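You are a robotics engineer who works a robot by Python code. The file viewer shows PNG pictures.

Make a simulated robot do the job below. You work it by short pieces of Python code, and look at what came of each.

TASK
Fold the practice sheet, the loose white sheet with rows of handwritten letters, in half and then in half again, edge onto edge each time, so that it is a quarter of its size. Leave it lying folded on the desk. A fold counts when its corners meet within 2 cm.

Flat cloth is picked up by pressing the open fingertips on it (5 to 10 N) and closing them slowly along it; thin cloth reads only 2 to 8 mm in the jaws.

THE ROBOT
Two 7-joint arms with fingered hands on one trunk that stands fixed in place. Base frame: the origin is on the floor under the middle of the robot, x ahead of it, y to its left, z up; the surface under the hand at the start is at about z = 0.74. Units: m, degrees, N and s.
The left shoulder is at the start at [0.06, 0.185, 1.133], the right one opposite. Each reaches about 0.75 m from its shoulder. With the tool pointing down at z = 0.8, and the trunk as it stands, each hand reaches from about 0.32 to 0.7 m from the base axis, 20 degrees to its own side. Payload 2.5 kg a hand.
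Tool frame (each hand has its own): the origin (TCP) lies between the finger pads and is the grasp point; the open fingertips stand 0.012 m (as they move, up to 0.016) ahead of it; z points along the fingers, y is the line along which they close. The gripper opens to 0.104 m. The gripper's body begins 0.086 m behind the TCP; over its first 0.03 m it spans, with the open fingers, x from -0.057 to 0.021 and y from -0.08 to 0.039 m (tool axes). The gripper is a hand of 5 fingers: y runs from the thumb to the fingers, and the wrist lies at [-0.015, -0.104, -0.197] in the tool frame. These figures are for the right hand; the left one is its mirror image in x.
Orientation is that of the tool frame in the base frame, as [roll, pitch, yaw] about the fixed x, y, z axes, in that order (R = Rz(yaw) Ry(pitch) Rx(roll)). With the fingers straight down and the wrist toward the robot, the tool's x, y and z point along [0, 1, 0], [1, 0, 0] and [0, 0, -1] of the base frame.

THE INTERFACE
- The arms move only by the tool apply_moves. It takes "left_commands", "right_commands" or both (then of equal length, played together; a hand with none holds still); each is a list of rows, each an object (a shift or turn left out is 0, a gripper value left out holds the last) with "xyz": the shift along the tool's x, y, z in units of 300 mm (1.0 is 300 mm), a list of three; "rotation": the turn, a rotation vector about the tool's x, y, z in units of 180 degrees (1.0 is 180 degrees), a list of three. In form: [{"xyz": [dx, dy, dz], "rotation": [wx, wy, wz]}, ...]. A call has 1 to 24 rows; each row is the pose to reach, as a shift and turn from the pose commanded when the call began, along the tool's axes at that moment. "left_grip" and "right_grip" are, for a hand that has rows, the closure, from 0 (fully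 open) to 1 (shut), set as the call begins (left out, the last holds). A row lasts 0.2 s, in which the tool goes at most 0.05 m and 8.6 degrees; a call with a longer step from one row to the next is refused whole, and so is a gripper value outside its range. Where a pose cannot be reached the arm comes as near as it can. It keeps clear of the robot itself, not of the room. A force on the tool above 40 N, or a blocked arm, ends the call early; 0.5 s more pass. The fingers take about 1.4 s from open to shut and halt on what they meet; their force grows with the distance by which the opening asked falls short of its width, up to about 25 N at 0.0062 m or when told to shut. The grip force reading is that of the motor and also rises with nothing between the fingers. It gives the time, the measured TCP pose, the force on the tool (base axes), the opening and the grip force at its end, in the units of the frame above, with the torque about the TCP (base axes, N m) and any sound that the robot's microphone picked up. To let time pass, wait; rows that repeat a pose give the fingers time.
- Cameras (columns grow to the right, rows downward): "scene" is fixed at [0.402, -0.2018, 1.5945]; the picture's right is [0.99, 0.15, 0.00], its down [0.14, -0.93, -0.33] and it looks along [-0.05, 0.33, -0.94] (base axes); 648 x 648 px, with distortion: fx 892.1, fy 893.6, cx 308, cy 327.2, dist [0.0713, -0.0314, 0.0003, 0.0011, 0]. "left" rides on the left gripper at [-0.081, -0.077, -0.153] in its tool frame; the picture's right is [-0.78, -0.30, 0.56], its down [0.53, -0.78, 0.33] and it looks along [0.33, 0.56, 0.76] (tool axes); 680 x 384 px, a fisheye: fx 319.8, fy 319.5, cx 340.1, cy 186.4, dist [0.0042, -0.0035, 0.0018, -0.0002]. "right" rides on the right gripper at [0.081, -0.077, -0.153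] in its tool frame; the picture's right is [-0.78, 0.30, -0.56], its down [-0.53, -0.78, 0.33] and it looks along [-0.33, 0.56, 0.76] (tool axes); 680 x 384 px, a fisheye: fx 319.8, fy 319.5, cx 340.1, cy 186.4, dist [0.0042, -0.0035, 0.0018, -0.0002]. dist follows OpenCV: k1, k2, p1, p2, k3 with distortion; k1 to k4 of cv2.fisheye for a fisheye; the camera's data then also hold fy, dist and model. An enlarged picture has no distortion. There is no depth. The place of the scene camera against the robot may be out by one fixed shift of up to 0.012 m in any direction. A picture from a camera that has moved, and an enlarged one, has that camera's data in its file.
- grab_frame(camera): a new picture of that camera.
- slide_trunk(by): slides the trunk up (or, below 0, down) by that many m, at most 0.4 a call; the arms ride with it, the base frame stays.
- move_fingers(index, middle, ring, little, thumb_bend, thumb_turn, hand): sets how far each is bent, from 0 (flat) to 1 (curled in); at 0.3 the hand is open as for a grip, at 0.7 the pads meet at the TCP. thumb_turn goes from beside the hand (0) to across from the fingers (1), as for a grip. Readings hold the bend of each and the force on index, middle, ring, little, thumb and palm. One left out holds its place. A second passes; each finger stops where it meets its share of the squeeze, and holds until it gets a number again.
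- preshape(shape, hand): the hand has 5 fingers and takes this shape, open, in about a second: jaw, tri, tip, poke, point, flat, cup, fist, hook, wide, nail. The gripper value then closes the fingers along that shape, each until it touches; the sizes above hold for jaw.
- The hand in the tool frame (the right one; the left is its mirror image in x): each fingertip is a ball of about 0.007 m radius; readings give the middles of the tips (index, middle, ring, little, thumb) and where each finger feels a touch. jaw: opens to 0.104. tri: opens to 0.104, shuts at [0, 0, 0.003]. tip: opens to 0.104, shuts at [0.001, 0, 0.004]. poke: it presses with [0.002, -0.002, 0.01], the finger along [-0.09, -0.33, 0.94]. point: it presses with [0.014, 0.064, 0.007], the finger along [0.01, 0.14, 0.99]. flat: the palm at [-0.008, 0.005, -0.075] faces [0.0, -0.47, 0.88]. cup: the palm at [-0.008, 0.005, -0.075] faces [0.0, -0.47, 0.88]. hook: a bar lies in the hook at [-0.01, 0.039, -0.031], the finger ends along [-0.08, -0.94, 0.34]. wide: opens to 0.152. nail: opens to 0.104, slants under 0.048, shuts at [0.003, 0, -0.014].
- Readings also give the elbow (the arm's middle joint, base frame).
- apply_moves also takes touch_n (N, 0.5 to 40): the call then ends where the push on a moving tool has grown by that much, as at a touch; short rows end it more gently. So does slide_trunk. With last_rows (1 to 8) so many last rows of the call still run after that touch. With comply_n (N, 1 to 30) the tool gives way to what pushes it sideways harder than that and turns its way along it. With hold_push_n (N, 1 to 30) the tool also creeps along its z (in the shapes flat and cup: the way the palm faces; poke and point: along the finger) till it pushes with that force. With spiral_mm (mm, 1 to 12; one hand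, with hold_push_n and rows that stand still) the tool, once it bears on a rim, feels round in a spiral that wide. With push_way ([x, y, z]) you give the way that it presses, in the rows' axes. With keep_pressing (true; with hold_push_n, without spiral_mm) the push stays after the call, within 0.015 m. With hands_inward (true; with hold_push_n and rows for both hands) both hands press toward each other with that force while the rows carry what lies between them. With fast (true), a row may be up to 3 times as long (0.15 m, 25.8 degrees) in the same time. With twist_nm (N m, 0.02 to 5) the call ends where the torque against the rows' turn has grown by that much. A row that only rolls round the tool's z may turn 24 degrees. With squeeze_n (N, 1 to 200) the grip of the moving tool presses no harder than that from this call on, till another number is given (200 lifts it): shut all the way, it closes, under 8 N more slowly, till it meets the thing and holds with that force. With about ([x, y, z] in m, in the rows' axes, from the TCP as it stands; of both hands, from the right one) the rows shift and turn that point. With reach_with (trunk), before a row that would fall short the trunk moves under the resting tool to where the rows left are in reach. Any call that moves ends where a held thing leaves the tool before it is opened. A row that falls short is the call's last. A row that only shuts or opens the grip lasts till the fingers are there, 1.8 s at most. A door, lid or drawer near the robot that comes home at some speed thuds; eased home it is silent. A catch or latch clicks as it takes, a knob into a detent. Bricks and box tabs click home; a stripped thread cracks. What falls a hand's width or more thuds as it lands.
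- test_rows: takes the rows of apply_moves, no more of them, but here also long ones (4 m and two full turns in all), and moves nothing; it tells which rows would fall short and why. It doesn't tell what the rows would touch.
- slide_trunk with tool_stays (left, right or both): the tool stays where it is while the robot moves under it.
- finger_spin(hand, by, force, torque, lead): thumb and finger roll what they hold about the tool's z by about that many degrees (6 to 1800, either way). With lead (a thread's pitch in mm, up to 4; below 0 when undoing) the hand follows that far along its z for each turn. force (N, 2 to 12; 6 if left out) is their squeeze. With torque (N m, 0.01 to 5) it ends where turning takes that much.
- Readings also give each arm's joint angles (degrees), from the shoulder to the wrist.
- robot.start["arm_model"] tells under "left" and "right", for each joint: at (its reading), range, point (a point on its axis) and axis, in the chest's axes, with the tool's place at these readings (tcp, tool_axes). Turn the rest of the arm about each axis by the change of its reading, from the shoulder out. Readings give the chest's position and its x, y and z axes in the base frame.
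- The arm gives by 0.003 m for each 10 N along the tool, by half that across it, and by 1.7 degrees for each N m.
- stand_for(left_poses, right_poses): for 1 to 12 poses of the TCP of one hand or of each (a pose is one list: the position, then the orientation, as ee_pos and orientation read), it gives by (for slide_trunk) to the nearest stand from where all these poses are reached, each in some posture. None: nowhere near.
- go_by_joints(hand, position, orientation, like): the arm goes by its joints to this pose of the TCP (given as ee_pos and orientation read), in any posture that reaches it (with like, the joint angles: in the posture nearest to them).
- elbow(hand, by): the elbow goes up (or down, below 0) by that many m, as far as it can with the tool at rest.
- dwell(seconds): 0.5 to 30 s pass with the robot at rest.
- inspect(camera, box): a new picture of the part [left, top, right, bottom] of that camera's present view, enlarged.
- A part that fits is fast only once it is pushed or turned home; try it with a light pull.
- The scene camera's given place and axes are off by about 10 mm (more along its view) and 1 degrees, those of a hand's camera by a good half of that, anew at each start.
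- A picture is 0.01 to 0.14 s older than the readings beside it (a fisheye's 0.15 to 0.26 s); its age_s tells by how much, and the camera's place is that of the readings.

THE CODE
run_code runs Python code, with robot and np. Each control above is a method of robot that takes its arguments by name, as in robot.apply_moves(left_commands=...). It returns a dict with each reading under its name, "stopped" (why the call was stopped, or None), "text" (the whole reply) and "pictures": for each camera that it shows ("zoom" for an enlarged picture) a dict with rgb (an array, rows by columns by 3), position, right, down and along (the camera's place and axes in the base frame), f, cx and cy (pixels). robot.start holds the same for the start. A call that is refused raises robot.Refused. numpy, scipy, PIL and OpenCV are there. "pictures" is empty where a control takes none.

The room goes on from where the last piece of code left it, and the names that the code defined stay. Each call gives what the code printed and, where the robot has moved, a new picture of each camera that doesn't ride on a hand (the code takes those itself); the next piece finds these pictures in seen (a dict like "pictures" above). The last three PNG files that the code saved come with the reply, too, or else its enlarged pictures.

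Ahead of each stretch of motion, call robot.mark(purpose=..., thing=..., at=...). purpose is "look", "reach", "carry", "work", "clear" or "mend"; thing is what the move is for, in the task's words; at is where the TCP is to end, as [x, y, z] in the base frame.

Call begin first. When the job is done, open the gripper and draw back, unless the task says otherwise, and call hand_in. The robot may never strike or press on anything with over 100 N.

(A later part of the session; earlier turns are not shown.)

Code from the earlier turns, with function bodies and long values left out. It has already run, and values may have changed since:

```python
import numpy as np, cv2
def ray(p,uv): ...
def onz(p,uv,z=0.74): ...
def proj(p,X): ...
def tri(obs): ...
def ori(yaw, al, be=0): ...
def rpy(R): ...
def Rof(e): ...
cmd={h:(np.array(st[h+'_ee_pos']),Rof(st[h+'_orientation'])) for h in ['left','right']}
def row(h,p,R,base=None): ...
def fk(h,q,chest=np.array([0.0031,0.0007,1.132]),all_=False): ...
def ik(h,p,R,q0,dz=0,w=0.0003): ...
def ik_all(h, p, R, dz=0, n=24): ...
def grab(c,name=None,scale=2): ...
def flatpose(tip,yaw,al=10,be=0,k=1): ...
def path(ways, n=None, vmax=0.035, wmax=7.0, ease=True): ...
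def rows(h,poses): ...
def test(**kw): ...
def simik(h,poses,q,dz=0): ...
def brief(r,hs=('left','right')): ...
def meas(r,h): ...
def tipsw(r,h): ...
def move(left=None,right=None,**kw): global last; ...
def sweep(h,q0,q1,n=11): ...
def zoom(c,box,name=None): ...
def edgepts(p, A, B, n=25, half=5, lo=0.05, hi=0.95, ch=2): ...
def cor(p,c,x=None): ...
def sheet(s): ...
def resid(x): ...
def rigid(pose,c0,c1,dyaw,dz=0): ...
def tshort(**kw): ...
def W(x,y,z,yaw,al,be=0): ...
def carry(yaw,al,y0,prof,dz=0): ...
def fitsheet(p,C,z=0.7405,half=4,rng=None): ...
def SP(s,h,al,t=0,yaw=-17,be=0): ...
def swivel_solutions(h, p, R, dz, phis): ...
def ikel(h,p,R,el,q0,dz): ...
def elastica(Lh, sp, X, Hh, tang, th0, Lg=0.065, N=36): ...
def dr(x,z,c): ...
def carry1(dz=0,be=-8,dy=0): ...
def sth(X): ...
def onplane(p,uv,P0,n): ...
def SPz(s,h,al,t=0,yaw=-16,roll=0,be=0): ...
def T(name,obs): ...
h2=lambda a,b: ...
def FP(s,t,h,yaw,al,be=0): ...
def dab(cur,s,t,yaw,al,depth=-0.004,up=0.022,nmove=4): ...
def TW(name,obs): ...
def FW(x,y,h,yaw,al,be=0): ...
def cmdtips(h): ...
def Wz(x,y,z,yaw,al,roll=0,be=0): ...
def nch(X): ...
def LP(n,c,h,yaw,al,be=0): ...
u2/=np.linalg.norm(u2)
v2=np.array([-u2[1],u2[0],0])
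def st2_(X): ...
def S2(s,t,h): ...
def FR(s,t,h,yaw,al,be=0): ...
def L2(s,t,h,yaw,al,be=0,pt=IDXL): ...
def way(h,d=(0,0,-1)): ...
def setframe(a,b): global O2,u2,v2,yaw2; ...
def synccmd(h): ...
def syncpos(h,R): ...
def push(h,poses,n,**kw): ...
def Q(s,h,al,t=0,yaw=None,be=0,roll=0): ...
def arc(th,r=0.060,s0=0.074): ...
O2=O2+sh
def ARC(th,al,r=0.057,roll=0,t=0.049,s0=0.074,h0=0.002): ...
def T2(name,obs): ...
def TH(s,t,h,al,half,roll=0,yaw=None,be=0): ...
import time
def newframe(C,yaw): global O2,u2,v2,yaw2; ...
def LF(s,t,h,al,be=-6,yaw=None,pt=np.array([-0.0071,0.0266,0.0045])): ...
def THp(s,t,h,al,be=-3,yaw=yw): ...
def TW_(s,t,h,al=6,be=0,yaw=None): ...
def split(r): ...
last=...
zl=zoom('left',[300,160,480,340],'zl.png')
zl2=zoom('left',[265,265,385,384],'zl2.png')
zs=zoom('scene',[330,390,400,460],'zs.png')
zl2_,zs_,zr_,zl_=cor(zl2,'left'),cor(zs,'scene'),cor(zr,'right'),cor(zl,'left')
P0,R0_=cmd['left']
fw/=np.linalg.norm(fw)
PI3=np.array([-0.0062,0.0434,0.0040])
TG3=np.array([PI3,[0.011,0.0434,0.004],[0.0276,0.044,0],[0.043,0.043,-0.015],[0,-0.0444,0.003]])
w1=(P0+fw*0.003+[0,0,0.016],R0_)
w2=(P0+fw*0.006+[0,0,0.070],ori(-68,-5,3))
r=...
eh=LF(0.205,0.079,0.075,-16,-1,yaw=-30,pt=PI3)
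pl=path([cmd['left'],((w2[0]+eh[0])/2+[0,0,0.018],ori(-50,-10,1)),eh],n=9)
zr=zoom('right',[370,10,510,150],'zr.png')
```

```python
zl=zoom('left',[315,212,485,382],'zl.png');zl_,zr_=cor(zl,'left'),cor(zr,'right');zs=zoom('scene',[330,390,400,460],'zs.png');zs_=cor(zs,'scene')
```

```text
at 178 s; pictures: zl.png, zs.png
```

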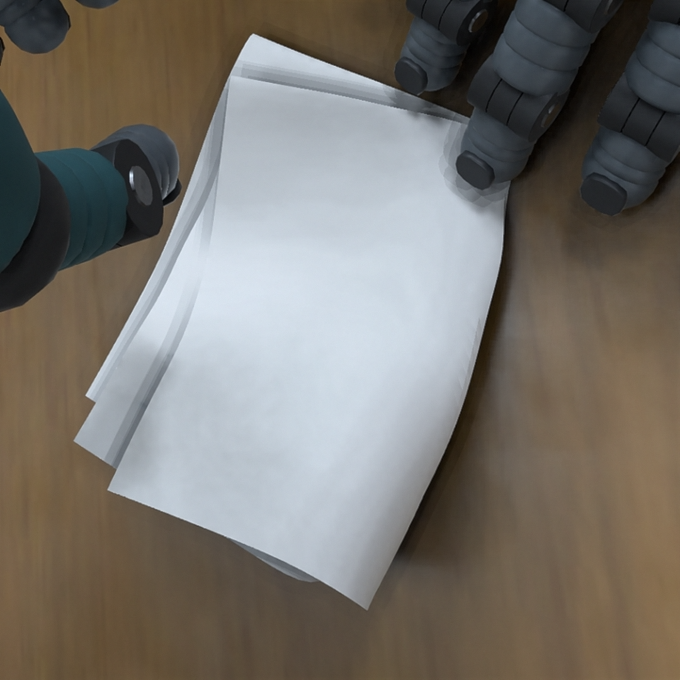

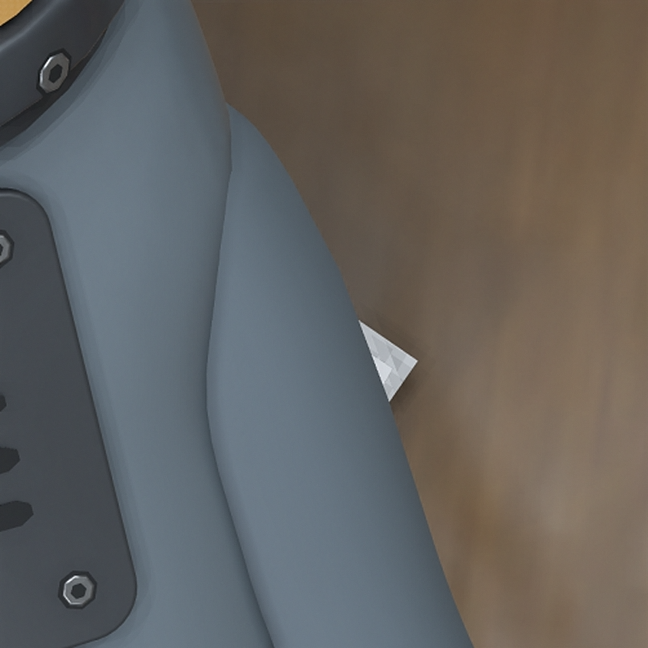

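```python
T2('L4',[(zl_,(107,489)),(zr_,(335,273))]);T2('L3',[(zl_,(73,441)),(zr_,(340,343))]);T2('L2?',[(zl_,(85,395)),(zs_,(375,358))]);T2('L1?',[(zl_,(85,395)),(zs_,(418,361))])
print('L1',st2_(onz(zs_,(418,361),O2[2]+0.001)))
for hh in (0.005,0.015,0.025): print(hh,st2_(onz(zl_,(85,395),O2[2]+hh)),st2_(onz(zl_,(229,77),O2[2]+hh)),st2_(onz(zl_,(150,275),O2[2]+hh)))
print(st2_(onz(zl_,(253,33),O2[2]+0.002)))
T2('hinge left',[(zl_,(368,610)),(zr_,(113,240))])
print(st2_(zl_['position']),st2_(zr_['position']))
```

```text
L4 [145.3  95.3  52.9] [0.4 0.4]
L3 [162.2  97.4  42.9] [0.5 0.5]
L2? [174.5  97.8  22.2] [0.2 0.2]
L1? [177.8 101.2  16.2] [0.7 0.7]
L1 [[175.9 105.3   1. ]]
0.005 [[184.1 106.    5. ]] [[178.9  13.1   5. ]] [[179.2  69.2   5. ]]
0.015 [[178.5 101.1  15. ]] [[173.6  12.2  15. ]] [[173.8  65.9  15. ]]
0.025 [[173.   96.3  25. ]] [[168.3  11.3  25. ]] [[168.5  62.6  25. ]]
[[178.6   0.    2. ]]
hinge left [97.2 94.2 26. ] [0.3 0.3]
[[ 53.6  -8.7 241.1]] [[ -21.9 -183.3   77.8]]
at 178 s; pictures: none, as the robot has not moved
```

```python
robot.mark(purpose='mend',thing='practice sheet',at=list(map(float,LF(0.172,0.079,0.006,-16,-1,yaw=-30,pt=PI3)[0])))
w0=((w2[0]+eh[0])/2+[0,0,0.018],ori(-50,-10,1))
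ways=[cmd['left'],w0,LF(0.196,0.078,0.072,-18,-1,yaw=-31,pt=PI3),LF(0.190,0.079,0.030,-20,-1,yaw=-30,pt=PI3),LF(0.187,0.079,0.0135,-20,-1,yaw=-30,pt=PI3)]
pl=path(ways,n=14)
print(tshort(left=pl))
for P,R in pl[6:]: print(st2_(P+TG3@R.T)[[0,1,4]].tolist())
r=move(left=pl,left_grip=0.3)
print(st2_(tipsw(r,'left')))
time.sleep(0.4)
zr=zoom('right',[370,20,510,160],'zr.png');zl=zoom('left',[280,140,500,360],'zl.png');zs=zoom('scene',[235,370,385,520],'zs.png')
```

```text
every row is in reach
[[201.4, 50.2, 88.1], [205.3, 67.0, 88.1], [119.5, 75.7, 107.9]]
[[200.0, 61.2, 84.5], [202.5, 78.2, 84.4], [117.0, 80.2, 106.9]]
[[198.2, 70.4, 79.9], [199.6, 87.5, 79.6], [114.9, 84.0, 104.7]]
[[196.6, 76.5, 74.4], [197.2, 93.7, 74.1], [113.4, 86.4, 101.5]]
[[194.9, 79.0, 64.9], [195.2, 96.2, 64.6], [112.2, 87.0, 93.9]]
[[192.1, 79.1, 44.7], [192.3, 96.3, 44.4], [109.9, 86.6, 75.1]]
[[189.5, 79.0, 27.0], [189.7, 96.2, 26.7], [107.4, 86.5, 57.9]]
[[187.0, 79.0, 13.5], [187.2, 96.2, 13.2], [104.9, 86.5, 44.4]]
t 181.1 stopped None
left [0.3806, 0.0031, 0.7705] [-160.4, 1.1, 59.8] F [0.3, -0.6, -0.5] T [0.01, 0.01, -0.01] w 0.0724 g 0.1 ff [0.0, 0.0, 0.0, 0.0, 0.0, 0.0] q [72.2, 19.6, -111.7, 92.4, 54.1, -53.1, 58.9]
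right [0.2383, -0.1176, 0.698] [163.6, 0.4, 138.7] F [1.2, 0.9, 5.2] T [0.39, -0.38, -0.01] w 0.0 g 0.0 ff [0.0, 0.0, 0.0, 0.0, 0.0, 0.0] q [-33.4, 35.1, -18.9, 104.5, -100.4, 19.3, 106.5]
["left joints allow a turn about the tool's z of: [90.0, -100.0]", 'chest position: [0.0025, -0.0009, 1.1967]']
[[185.6  78.5  13.4]
 [186.   95.4  13. ]
 [188.4 112.   16.5]
 [191.4 126.6  27.9]
 [103.6  85.9  43. ]]
at 181 s; pictures: scene, zr.png, zl.png, zs.png
```

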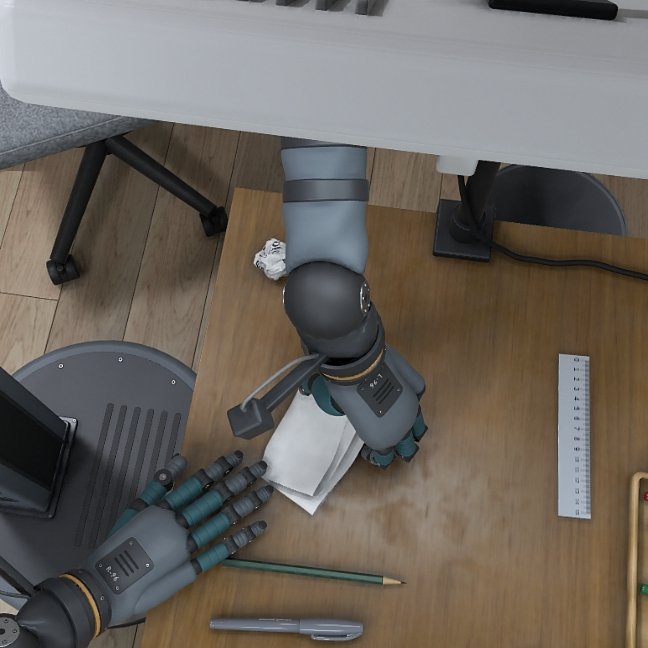

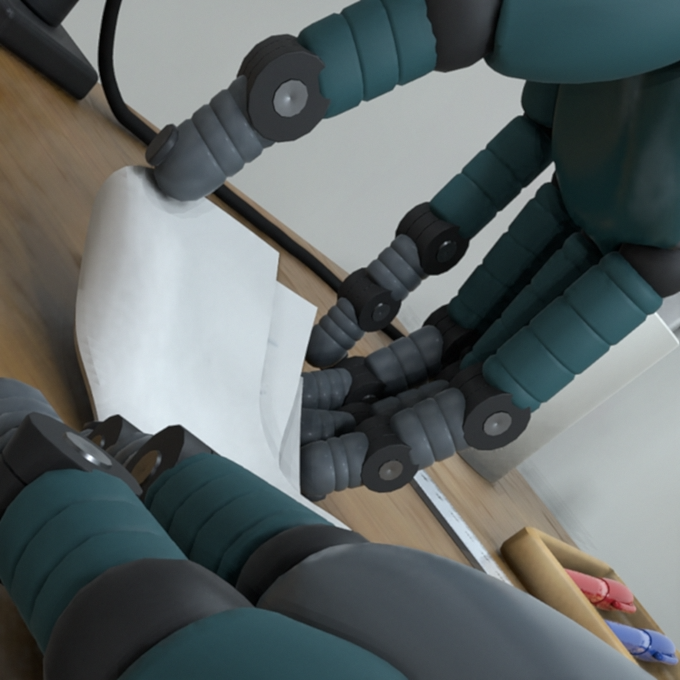

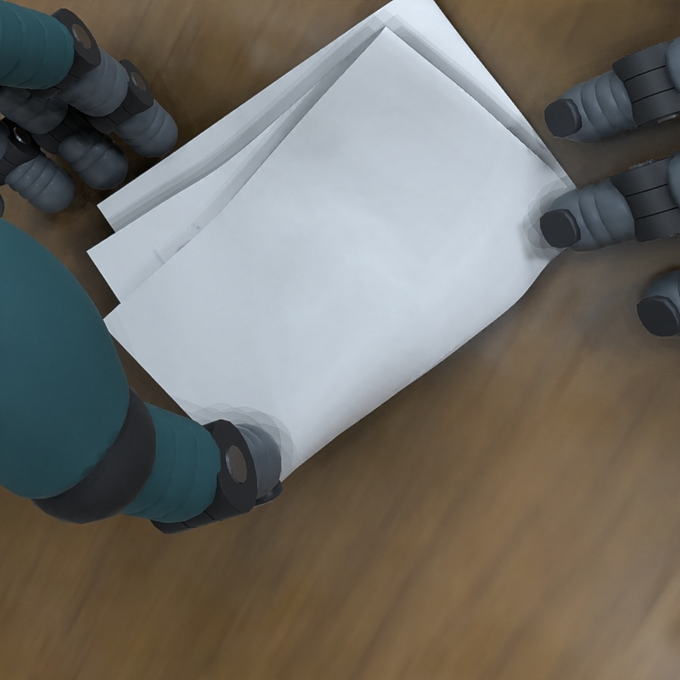

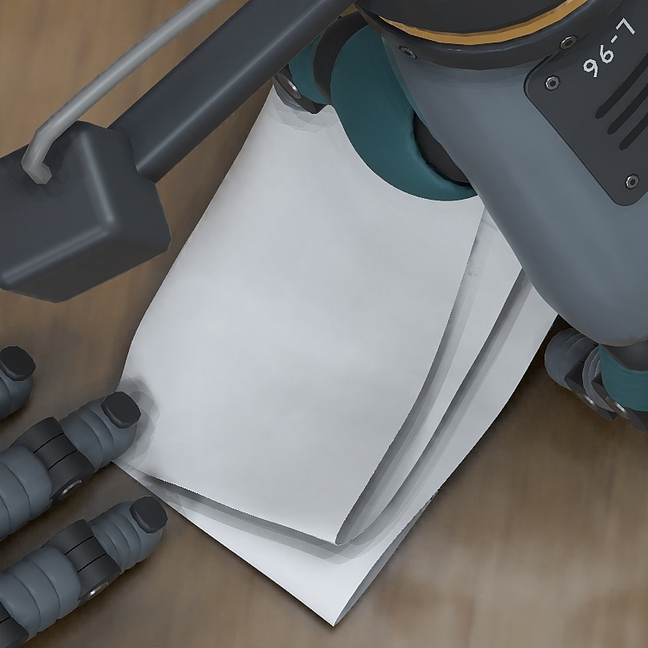

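```python
zl_,zs_,zr_=cor(zl,'left'),cor(zs,'scene'),cor(zr,'right')
T2('L4',[(zl_,(104,320)),(zr_,(280,256))]);T2('L3',[(zl_,(87,250)),(zr_,(317,306))]);T2('L2',[(zl_,(97,204)),(zr_,(302,376))])
T2('top right',[(zl_,(386,27)),(zs_,(335,544))])
print('L2 scene',[st2_(onz(zs_,uv,O2[2]+0.008))[0].tolist() for uv in [(557,316),(510,395),(440,490)]], st2_(onz(zs_,(334,626),O2[2]+0.002)))
for hh in (0.004,0.008,0.014): print(hh,[st2_(onz(zl_,uv,O2[2]+hh))[0].tolist() for uv in [(97,204),(170,152),(280,78)]])
print('L4 scene',[st2_(onz(zs_,uv,O2[2]+hh))[0].tolist() for uv,hh in [((408,415),.012),((445,325),.012),((482,205),.025)]])
print('hinge',[st2_(onz(zs_,uv,O2[2]+hh))[0].tolist() for uv,hh in [((115,385),.002),((132,338),.004),((175,255),.008),((225,170),.014),((272,88),.02)]])
```

```text
L4 [145.3 102.4  38.9] [0. 0.]
L3 [161.7  99.3  37. ] [0.5 0.5]
L2 [173.6  97.9  23.1] [0.5 0.5]
top right [170.3  13.   20.1] [0.6 0.6]
L2 scene [[176.5, 86.0, 8.0], [179.1, 65.2, 8.0], [179.9, 38.8, 8.0]] [[179.3   1.6   2. ]]
0.004 [[179.4, 106.8, 4.0], [179.7, 79.6, 4.0], [179.1, 42.6, 4.0]]
0.008 [[178.2, 104.9, 8.0], [178.5, 78.2, 8.0], [178.0, 41.9, 8.0]]
0.014 [[176.6, 102.0, 14.0], [176.9, 76.1, 14.0], [176.3, 40.8, 14.0]]
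L4 scene [[164.5, 47.0, 12.0], [158.5, 68.0, 12.0], [150.0, 92.1, 25.0]]
hinge [[107.3, 13.1, 2.0], [103.9, 23.5, 4.0], [100.2, 43.7, 8.0], [97.9, 65.0, 14.0], [95.4, 85.4, 20.0]]
at 181 s; pictures: none, as the robot has not moved
```

```python
wa=LF(0.183,0.079,0.0112,-24,-0.5,yaw=-30,pt=PI3);wb=LF(0.1725,0.079,0.0108,-24,-0.5,yaw=-30,pt=PI3);wc=LF(0.1715,0.079,0.0050,-24,-0.5,yaw=-30,pt=PI3)
pl=path([cmd['left'],wa,wb],n=5,ease=False)+path([wb,wc],n=2,ease=False)
print(tshort(left=pl))
r=move(left=pl+[pl[-1]]);cmd['left']=wc
print(st2_(tipsw(r,'left')))
time.sleep(0.4)
zr=zoom('right',[370,20,510,160],'zr.png');zl=zoom('left',[280,120,500,340],'zl.png');zs=zoom('scene',[235,370,385,520],'zs.png')
```

```text
every row is in reach
t 183.1 stopped None
left [0.3709, 0.0076, 0.769] [-156.8, 0.8, 59.9] F [0.8, -0.2, 6.9] T [-0.1, -0.2, 0.05] w 0.0714 g 0.1 ff [0.4, 0.0, 0.0, 0.1, 0.0, 0.1] q [72.0, 18.5, -111.8, 91.1, 58.1, -55.1, 56.6]
right [0.2387, -0.1173, 0.6982] [163.5, 0.4, 138.8] F [-0.4, -1.0, 7.3] T [0.51, -0.53, -0.03] w 0.0 g 0.0 ff [0.1, 0.1, 0.1, 0.1, 0.1, 0.0] q [-33.2, 35.0, -18.9, 104.4, -100.2, 19.4, 106.4]
["left joints allow a turn about the tool's z of: [80.0, -90.0]", 'chest position: [0.0013, -0.001, 1.1974]']
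[[172.9  77.4   9.8]
 [174.1  94.7   9.1]
 [176.7 111.2  12.6]
 [180.4 125.8  23.8]
 [ 93.8  84.9  44.2]]
at 183 s; pictures: scene, zr.png, zl.png, zs.png
```

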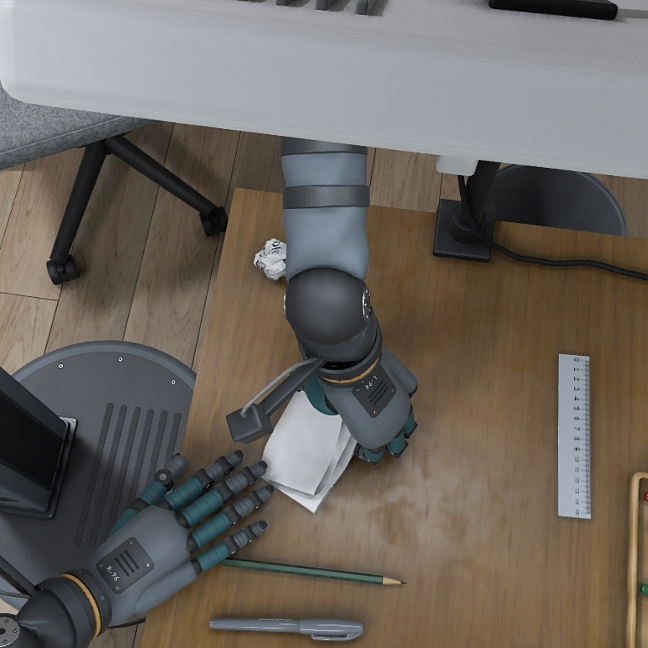

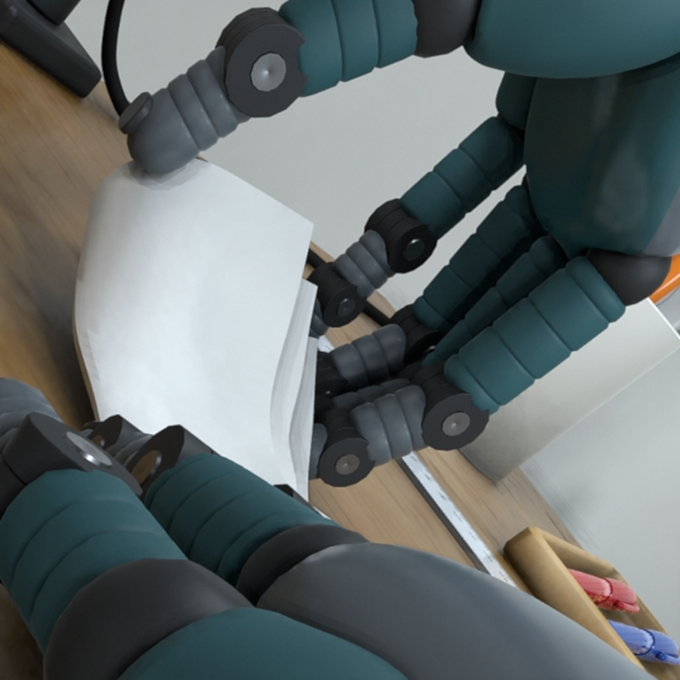

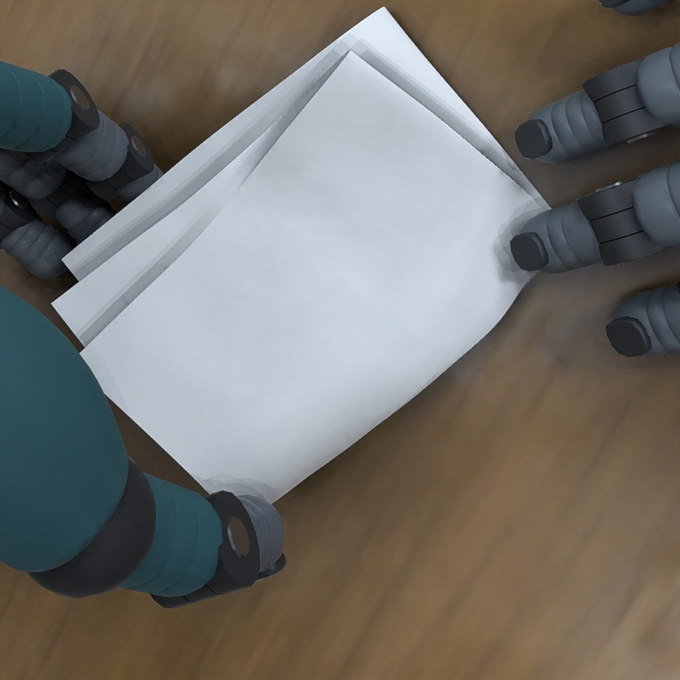

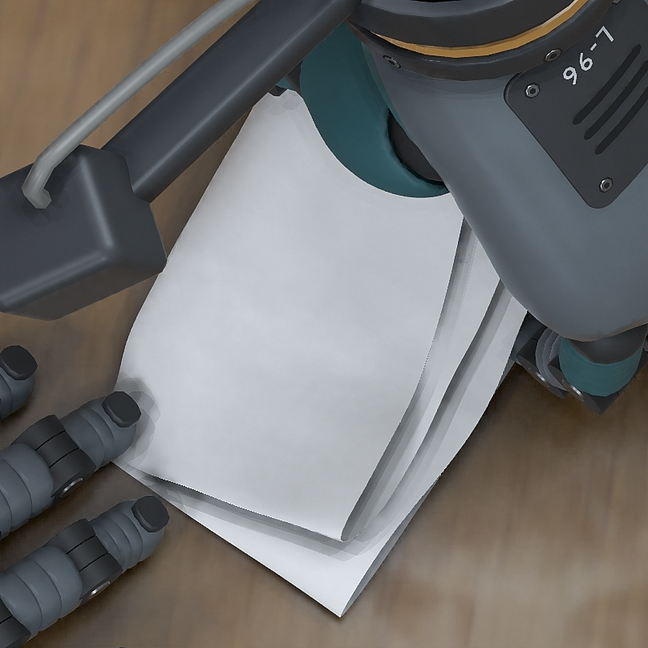

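```python
zs2=zoom('scene',[325,430,385,490],'zs2.png');zl2=zoom('left',[285,150,365,230],'zl2.png')
zs_=cor(zs,'scene');zs2_=cor(zs2,'scene')
print(st2_(onz(zs_,(341,617),O2[2]+0.002)),st2_(onz(zs_,(115,462),O2[2]+0.002)),st2_(onz(zs_,(440,480),O2[2]+0.001)))
print(proj(zs2_,tipsw(last,'left')-[0,0,0.008]))
```

```text
[[179.3   4.1   2. ]] [[118.4  -0.3   2. ]] [[177.8  41.6   1. ]]
[[ 329.7773  205.77  ]
 [ 455.86     68.0361]
 [ 590.9019  -63.4554]
 [ 727.5301 -193.3934]
 [-313.8809 -487.0237]]
at 183 s; pictures: zs2.png, zl2.png
```

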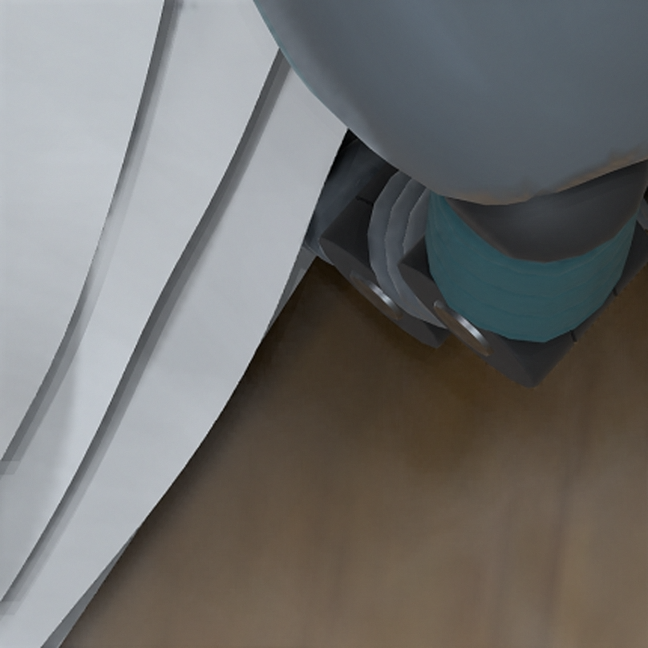

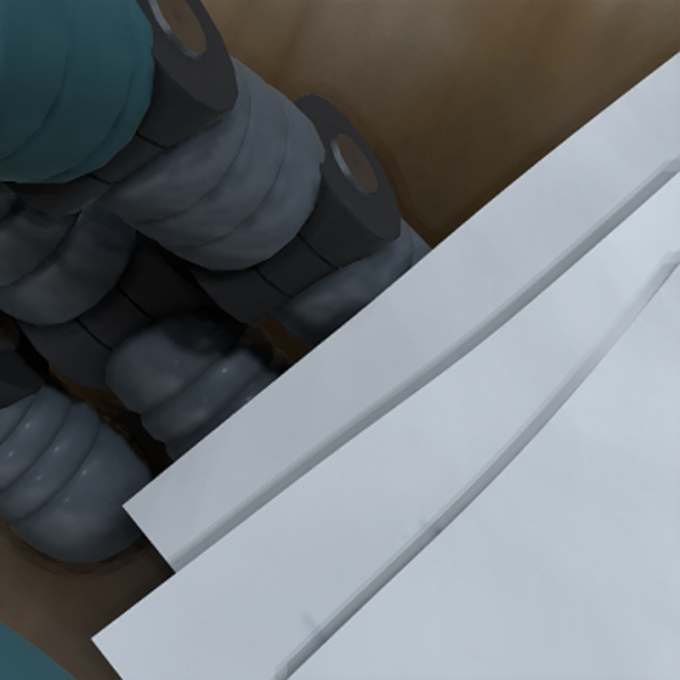

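```python
wa=LF(0.1715,0.078,0.0105,-23,-0.5,yaw=-29,pt=PI3);wb=LF(0.1625,0.077,0.0105,-17,-0.5,yaw=-27.5,pt=PI3);wc=LF(0.1620,0.077,0.0042,-17,-0.5,yaw=-27.5,pt=PI3)
pl=[wa]+path([wa,wb],n=3,ease=False)+path([wb,wc],n=2,ease=False)
print(tshort(left=pl))
r=move(left=pl+[pl[-1]]);cmd['left']=wc
print(st2_(tipsw(r,'left')))
time.sleep(0.4)
zs2=zoom('scene',[315,425,375,485],'zs2.png');zl=zoom('left',[280,120,500,340],'zl.png');zs=zoom('scene',[235,370,385,520],'zs.png')
zs2_=cor(zs2,'scene');print(proj(zs2_,tipsw(last,'left')-[0,0,0.008])[:2])
```

```text
every row is in reach
t 184.9 stopped None
left [0.3595, 0.0113, 0.7642] [-164.2, 0.7, 62.6] F [0.2, 0.2, 8.9] T [-0.07, -0.32, 0.05] w 0.0714 g 0.1 ff [0.2, 0.1, 0.1, 0.0, 0.0, 0.0] q [69.8, 23.1, -113.5, 100.4, 41.4, -54.9, 71.4]
right [0.2381, -0.117, 0.6986] [163.6, 0.3, 138.7] F [-0.3, -0.1, 6.9] T [0.48, -0.49, 0.01] w 0.0 g 0.1 ff [0.0, 0.0, 0.0, 0.1, 0.0, 0.0] q [-33.4, 35.1, -18.8, 104.7, -100.7, 19.4, 106.9]
["left joints allow a turn about the tool's z of: [30.0, -110.0]", 'chest position: [0.0014, 0.0001, 1.1964]']
[[163.7  77.    9.9]
 [162.5  94.3   9.9]
 [165.5 110.9  13.2]
 [167.  125.5  24.9]
 [ 80.5  80.4  33.9]]
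[[353.5462 201.6227]
 [459.5864  46.1026]]
at 185 s; pictures: scene, zs2.png, zl.png, zs.png
```

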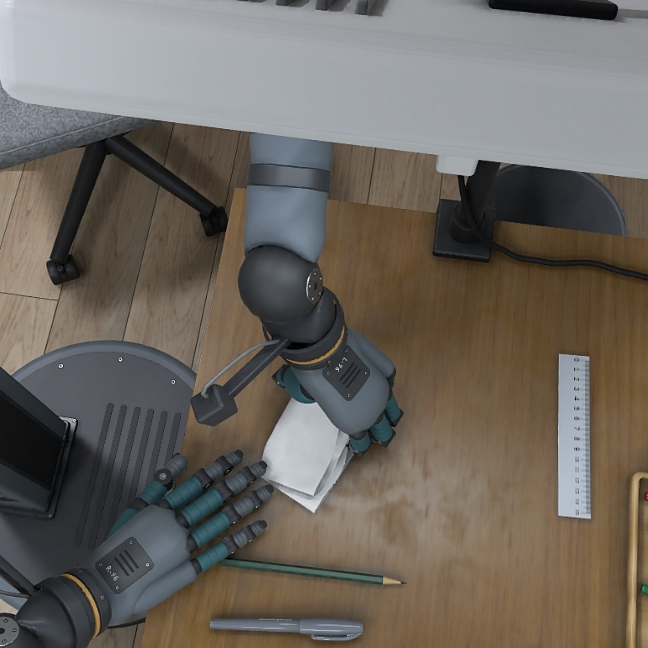

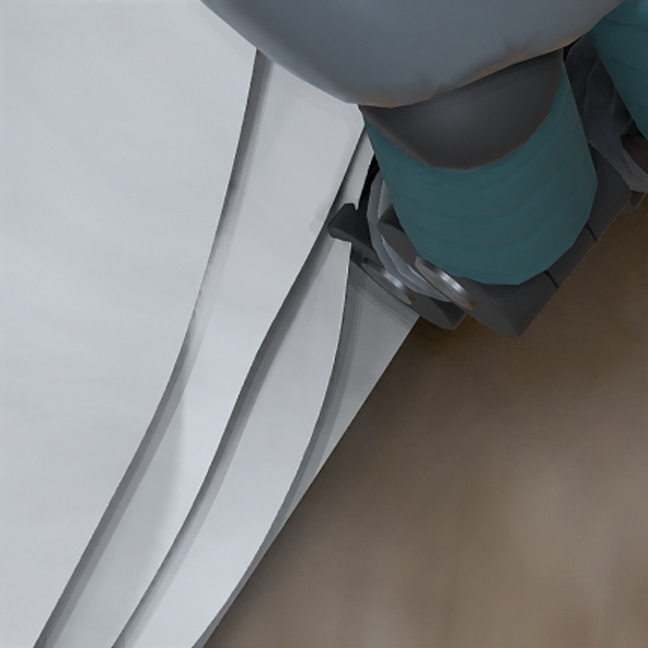

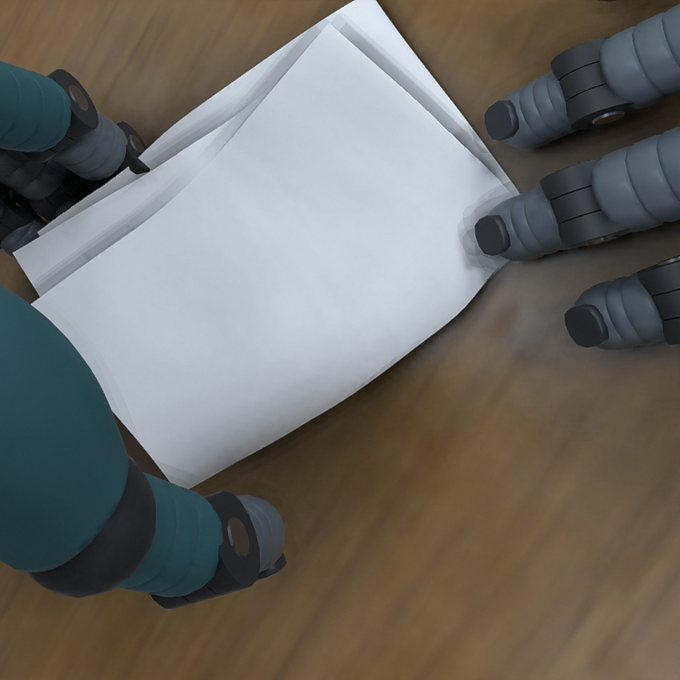

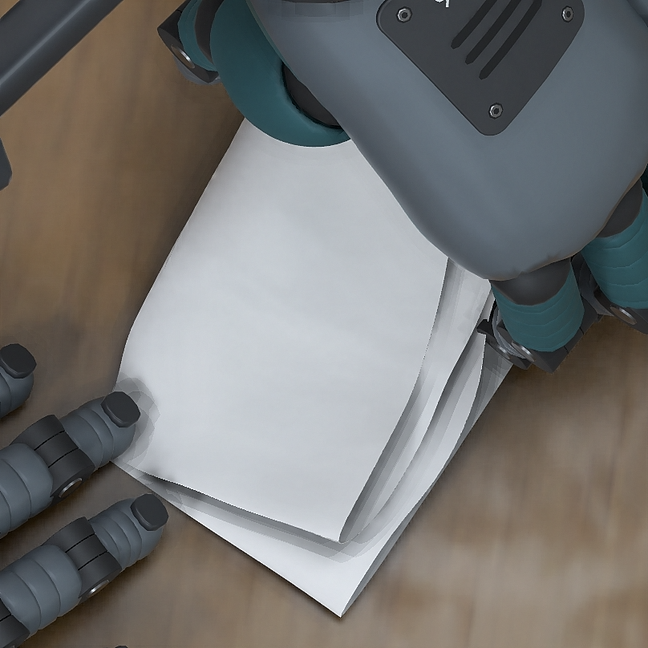

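```python
syncpos('right',cmd['right'][1])
w1=FR(0.1115,0.003,0.024,49,15);w2=FR(0.116,0.020,0.036,49,15);w3=FR(0.129,0.066,0.036,49,15)
pr=path([cmd['right'],w1,w2,w3],n=8)
print(tshort(right=pr))
robot.mark(purpose='mend',thing='practice sheet',at=list(map(float,w3[0])))
r=move(right=pr)
r=robot.move_fingers(middle=0.1,hand='right');last=r;brief(r)
time.sleep(0.4)
print(r['right_bend'],r['right_fingertips']);print(st2_(tipsw(r,'right')));print(st2_(tipsw(r,'left')))
l6=grab('left','ll.png');zl=zoom('left',[280,100,520,340],'zl.png');zs=zoom('scene',[235,370,385,520],'zs.png')
```

```text
every row is in reach
t 187.7 stopped None
left [0.359, 0.0095, 0.7642] [-164.3, 0.8, 62.4] F [0.0, -1.1, 9.1] T [-0.17, -0.3, 0.03] w 0.0747 g 0.1 ff [0.1, 0.0, 0.1, 0.0, 0.0, 0.0] q [69.8, 23.1, -113.4, 100.8, 41.2, -54.9, 71.6]
right [0.2844, -0.0726, 0.7285] [164.9, 0.2, 139.1] F [0.6, -0.5, -0.1] T [-0.01, 0.05, 0.0] w 0.0 g 0.1 ff [0.0, 0.0, 0.0, 0.0, 0.1, 0.0] q [-26.6, 23.1, -15.8, 110.6, -129.7, 35.3, 130.5]
["right joints allow a turn about the tool's z of: [30.0, -270.0]", 'chest position: [0.0019, 0.0001, 1.1962]']
t 189.0 stopped None
left [0.3589, 0.0093, 0.7639] [-164.3, 0.8, 62.3] F [0.0, -1.3, 8.9] T [-0.18, -0.34, -0.06] w 0.074 g 0.0 ff [0.0, 0.0, 0.0, 0.0, 0.1, 0.0] q [69.8, 23.1, -113.4, 100.7, 41.2, -54.8, 71.5]
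right [0.2846, -0.0726, 0.7286] [164.8, 0.2, 139.1] F [0.4, -1.1, 0.1] T [0.02, -0.01, 0.0] w 0.039 g 0.1 ff [0.0, 0.1, 0.1, 0.0, 0.1, 0.0] q [-26.6, 23.1, -15.8, 110.6, -129.7, 35.2, 130.5]
['chest position: [0.002, -0.0004, 1.1953]']
[0.0, 0.08, 0.0, 0.01, 0.7, 0.0] [[0.0118, 0.0958, -0.0238], [-0.0111, 0.0953, -0.0097], [-0.0338, 0.0975, -0.0253], [-0.055, 0.0748, -0.0374], [0.04, 0.0567, -0.0468]]
[[105.4  59.   37.4]
 [128.5  57.6  23.8]
 [150.3  51.2  39.5]
 [166.1  22.4  45.3]
 [ 69.   21.7  49.3]]
[[166.4  74.7   9.3]
 [164.6  92.5   9. ]
 [166.1 108.6  13. ]
 [168.2 124.5  24.2]
 [ 81.   78.6  33.5]]
at 189 s; pictures: scene, ll.png, zl.png, zs.png
```

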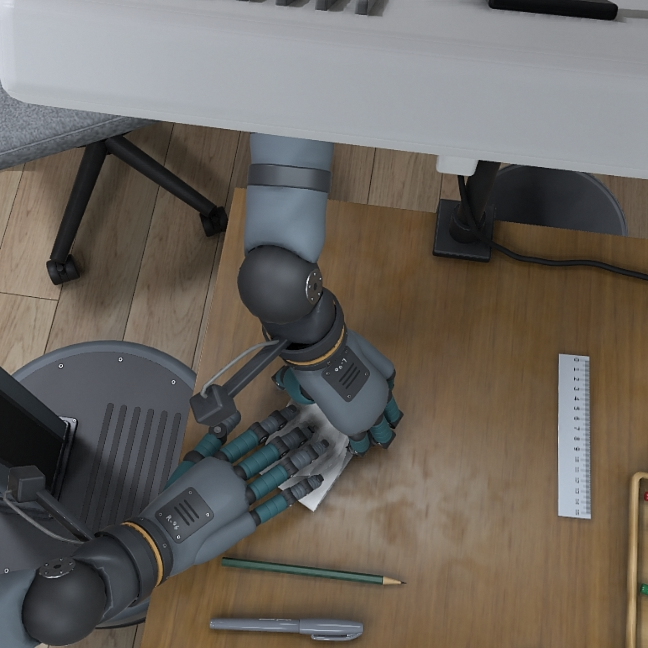

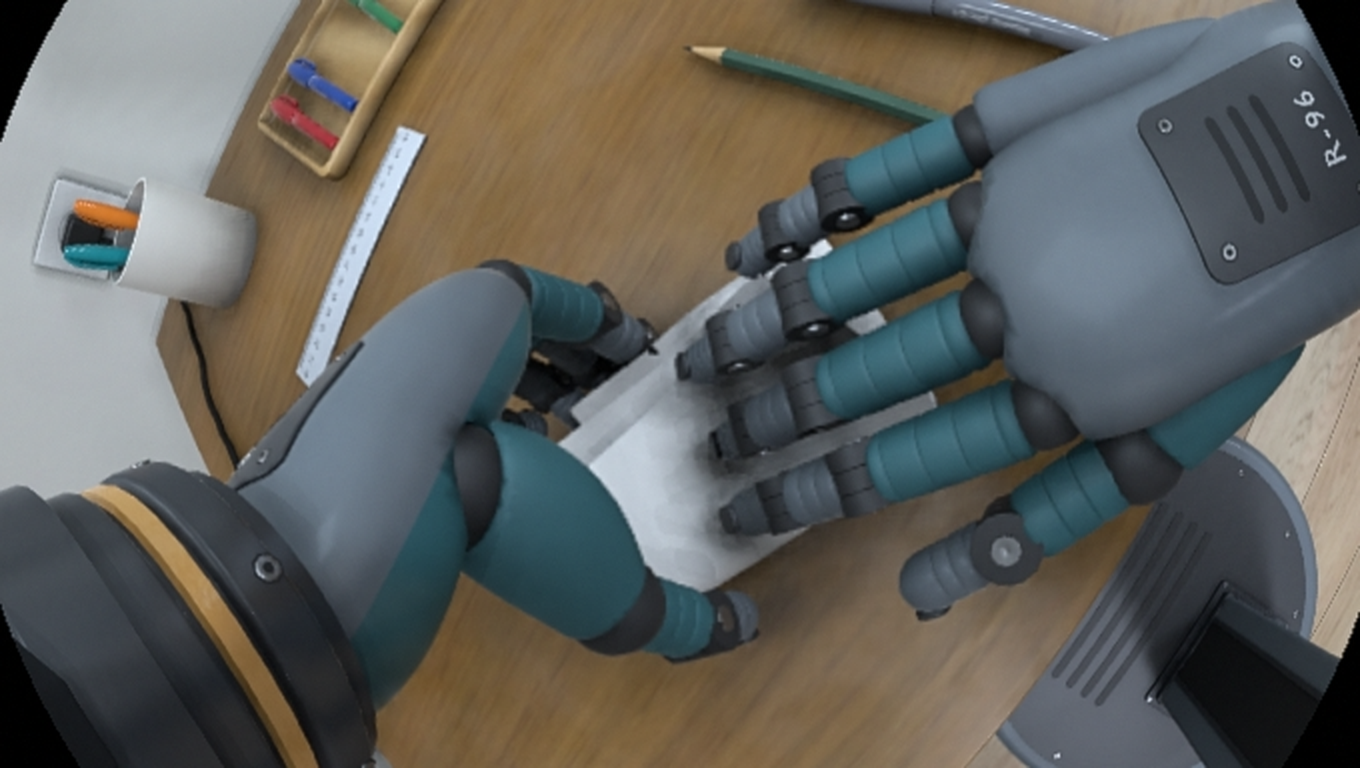

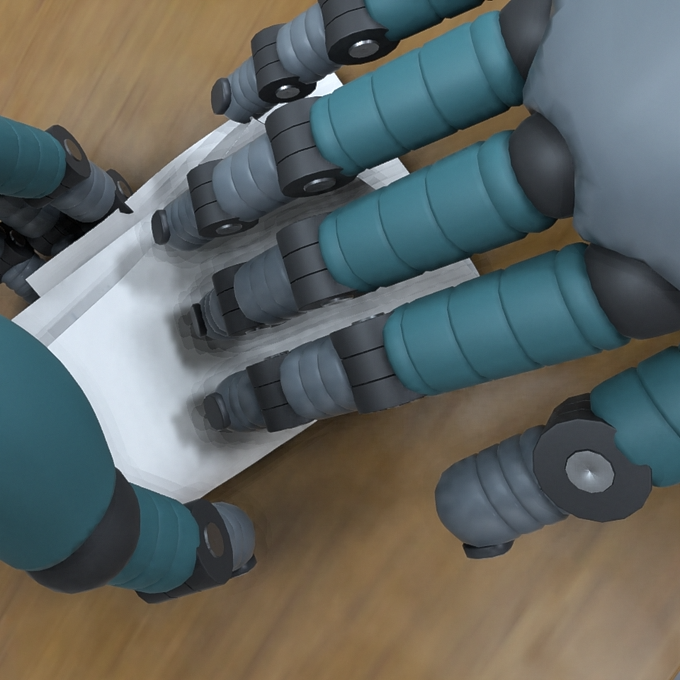

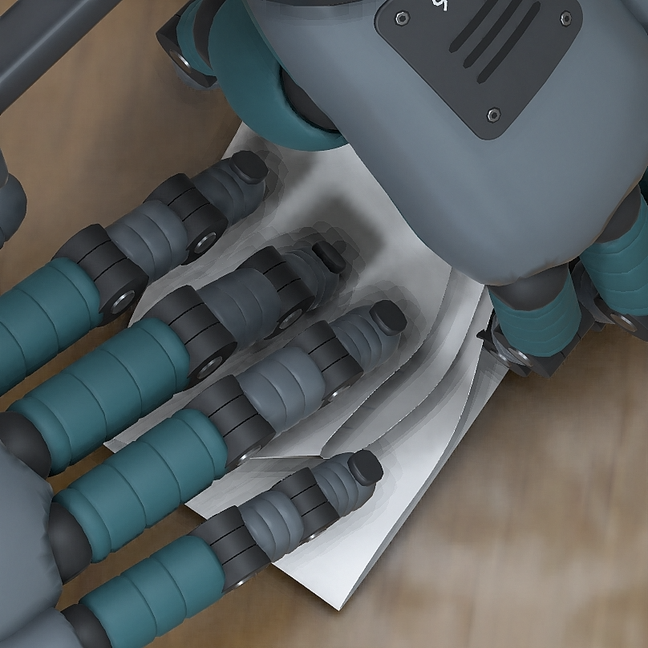

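```python
P0,Rr=cmd['right']
dn=(P0-[0,0,0.0145],Rr)
robot.mark(purpose='mend',thing='practice sheet',at=list(map(float,dn[0]+u2*0.015-v2*0.006)))
r=move(right=path([cmd['right'],dn],n=3))
print(st2_(tipsw(r,'right')))
cmd['right']=dn
D=u2*0.0120-v2*0.0050
pr=[dn]*3+[(dn[0]+D*k/7,Rr) for k in range(1,8)]+[(dn[0]+D,Rr)]*2
r=push('right',pr,6,keep_pressing=True)
print(r['right_bend'],st2_(tipsw(r,'right')));print(st2_(tipsw(r,'left')))
time.sleep(0.4)
zr=zoom('right',[370,20,510,160],'zr.png');zl=zoom('left',[270,100,490,320],'zl.png');zs=zoom('scene',[235,370,385,520],'zs.png')
```

```text
t 190.2 stopped None
left [0.3597, 0.0108, 0.7628] [-164.3, 0.8, 62.4] F [0.7, -0.8, 8.3] T [-0.19, -0.29, -0.01] w 0.073 g 0.0 ff [0.0, 0.0, 0.0, 0.1, 0.1, 0.0] q [69.8, 23.1, -113.4, 100.6, 41.3, -54.8, 71.5]
right [0.2836, -0.0737, 0.713] [164.5, 0.2, 139.0] F [-0.7, -0.7, 2.7] T [0.19, -0.19, 0.01] w 0.039 g 0.1 ff [0.0, 0.0, 0.0, 0.0, 0.0, 0.0] q [-25.7, 23.3, -17.2, 106.7, -126.5, 32.2, 126.9]
["right joints allow a turn about the tool's z of: [30.0, -270.0]", 'chest position: [0.0018, -0.0006, 1.1954]']
[[105.1  57.3  22.3]
 [128.5  54.9   7.7]
 [150.1  49.4  24.4]
 [165.8  20.6  30. ]
 [ 68.7  20.   33.9]]
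t 192.8 stopped None
left [0.3599, 0.0107, 0.7629] [-164.3, 0.7, 62.3] F [1.2, -0.6, 7.6] T [-0.13, -0.3, 0.01] w 0.0733 g 0.1 ff [0.0, 0.0, 0.0, 0.0, 0.0, 0.0] q [69.8, 23.0, -113.4, 100.4, 41.4, -54.8, 71.4]
right [0.2912, -0.0796, 0.71] [164.0, 0.3, 139.5] F [-4.3, 0.0, 5.0] T [0.32, -0.41, 0.25] w 0.039 g 0.2 ff [0.1, 0.1, 0.1, 0.0, 0.0, 0.0] q [-23.8, 25.3, -17.7, 104.1, -121.0, 31.0, 123.4]
["right joints allow a turn about the tool's z of: [30.0, -270.0]", 'chest position: [0.0017, -0.0007, 1.1964]']
[0.0, 0.07, 0.0, 0.01, 0.7, 0.0] [[113.7  55.5  20. ]
 [133.4  56.4   8.7]
 [158.7  48.   22.2]
 [174.7  19.3  27.7]
 [ 77.6  17.8  31.2]]
[[166.5  76.4   8.3]
 [164.7  94.    7.8]
 [166.3 110.4  12. ]
 [168.4 126.2  23.2]
 [ 81.2  80.3  32.5]]
at 193 s; pictures: scene, zr.png, zl.png, zs.png
```

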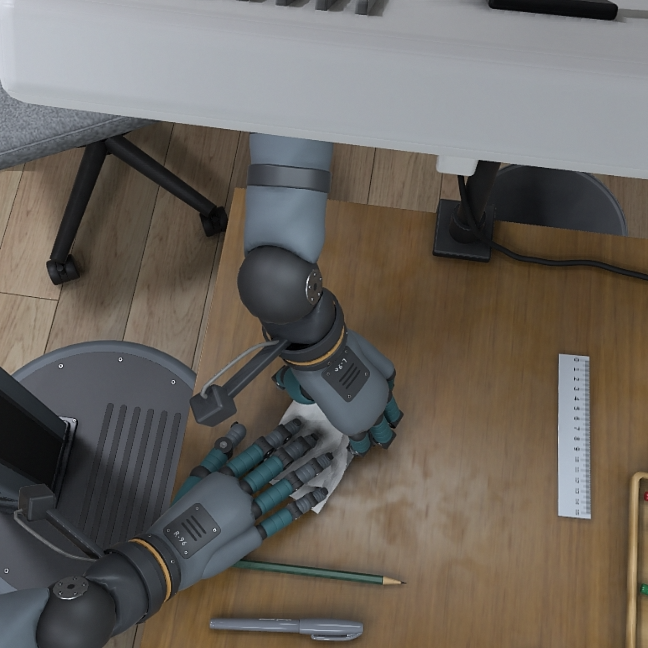

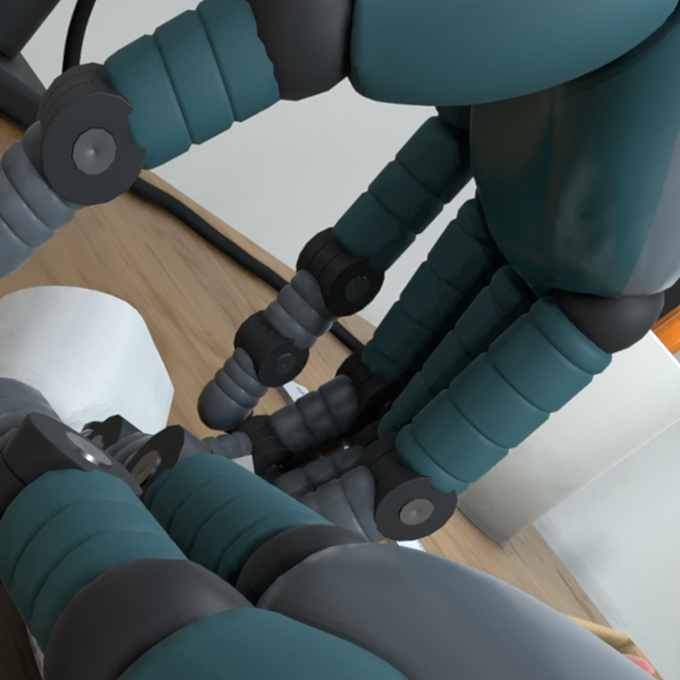

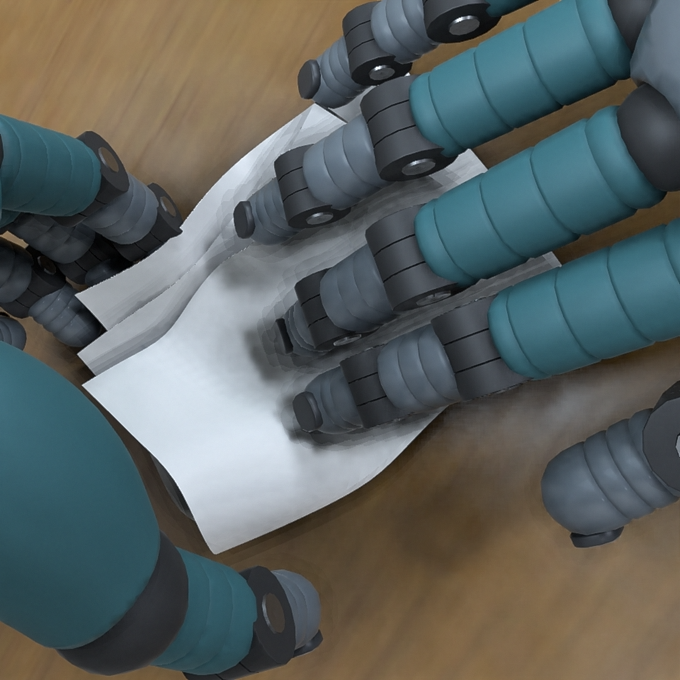

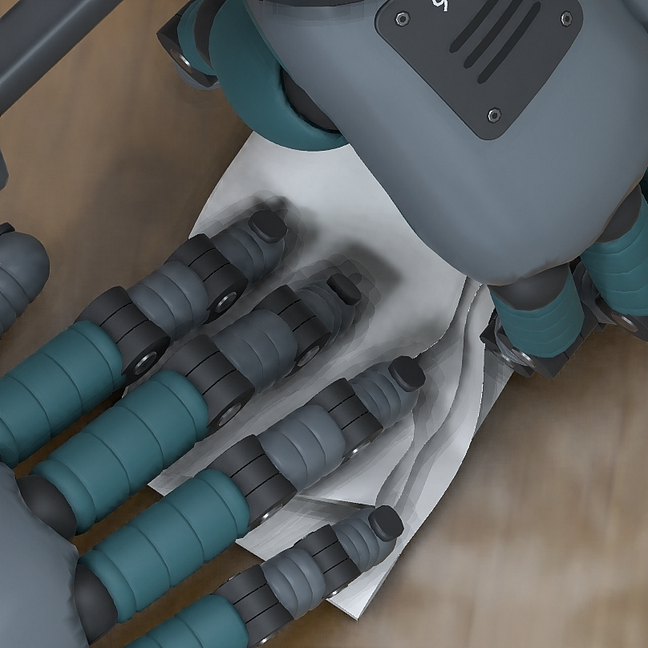

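```python
p0=cmd['right'];D=u2*0.0105-v2*0.0035
pr=[(p0[0]+D*k/7,p0[1]) for k in range(1,8)]+[(p0[0]+D,p0[1])]*2
r=push('right',pr,6,keep_pressing=True)
print(r['right_bend'],st2_(tipsw(r,'right')));print(st2_(tipsw(r,'left')))
time.sleep(0.4)
zr=zoom('right',[340,40,480,180],'zr.png');zl=zoom('left',[270,100,490,320],'zl.png');zs=zoom('scene',[235,370,385,520],'zs.png')
```

```text
t 195.0 stopped None
left [0.3596, 0.0097, 0.7626] [-164.4, 0.9, 62.6] F [3.1, -0.4, 7.1] T [-0.14, -0.34, 0.06] w 0.0742 g 0.1 ff [0.2, 0.0, 0.0, 0.0, 0.0, 0.0] q [69.8, 23.1, -113.4, 100.5, 41.3, -54.8, 71.5]
right [0.2979, -0.0888, 0.7089] [164.0, 0.3, 139.8] F [-4.0, 1.0, 4.6] T [0.34, -0.48, 0.33] w 0.039 g 0.0 ff [0.0, 0.1, 0.0, 0.1, 0.0, 0.0] q [-22.4, 26.5, -17.4, 102.8, -118.1, 31.4, 121.9]
["right joints allow a turn about the tool's z of: [40.0, -270.0]", 'chest position: [0.0018, -0.0004, 1.1964]']
[0.0, 0.07, 0.0, 0.01, 0.7, 0.0] [[123.6  50.8  18.9]
 [141.1  52.6   7.8]
 [168.7  43.6  21.1]
 [184.8  14.9  26.6]
 [ 87.7  12.9  30.1]]
[[166.8  75.6   8.1]
 [166.4  93.2   8. ]
 [166.4 109.5  11.7]
 [168.4 125.4  22.9]
 [ 81.4  79.1  32.1]]
at 195 s; pictures: scene, zr.png, zl.png, zs.png
```

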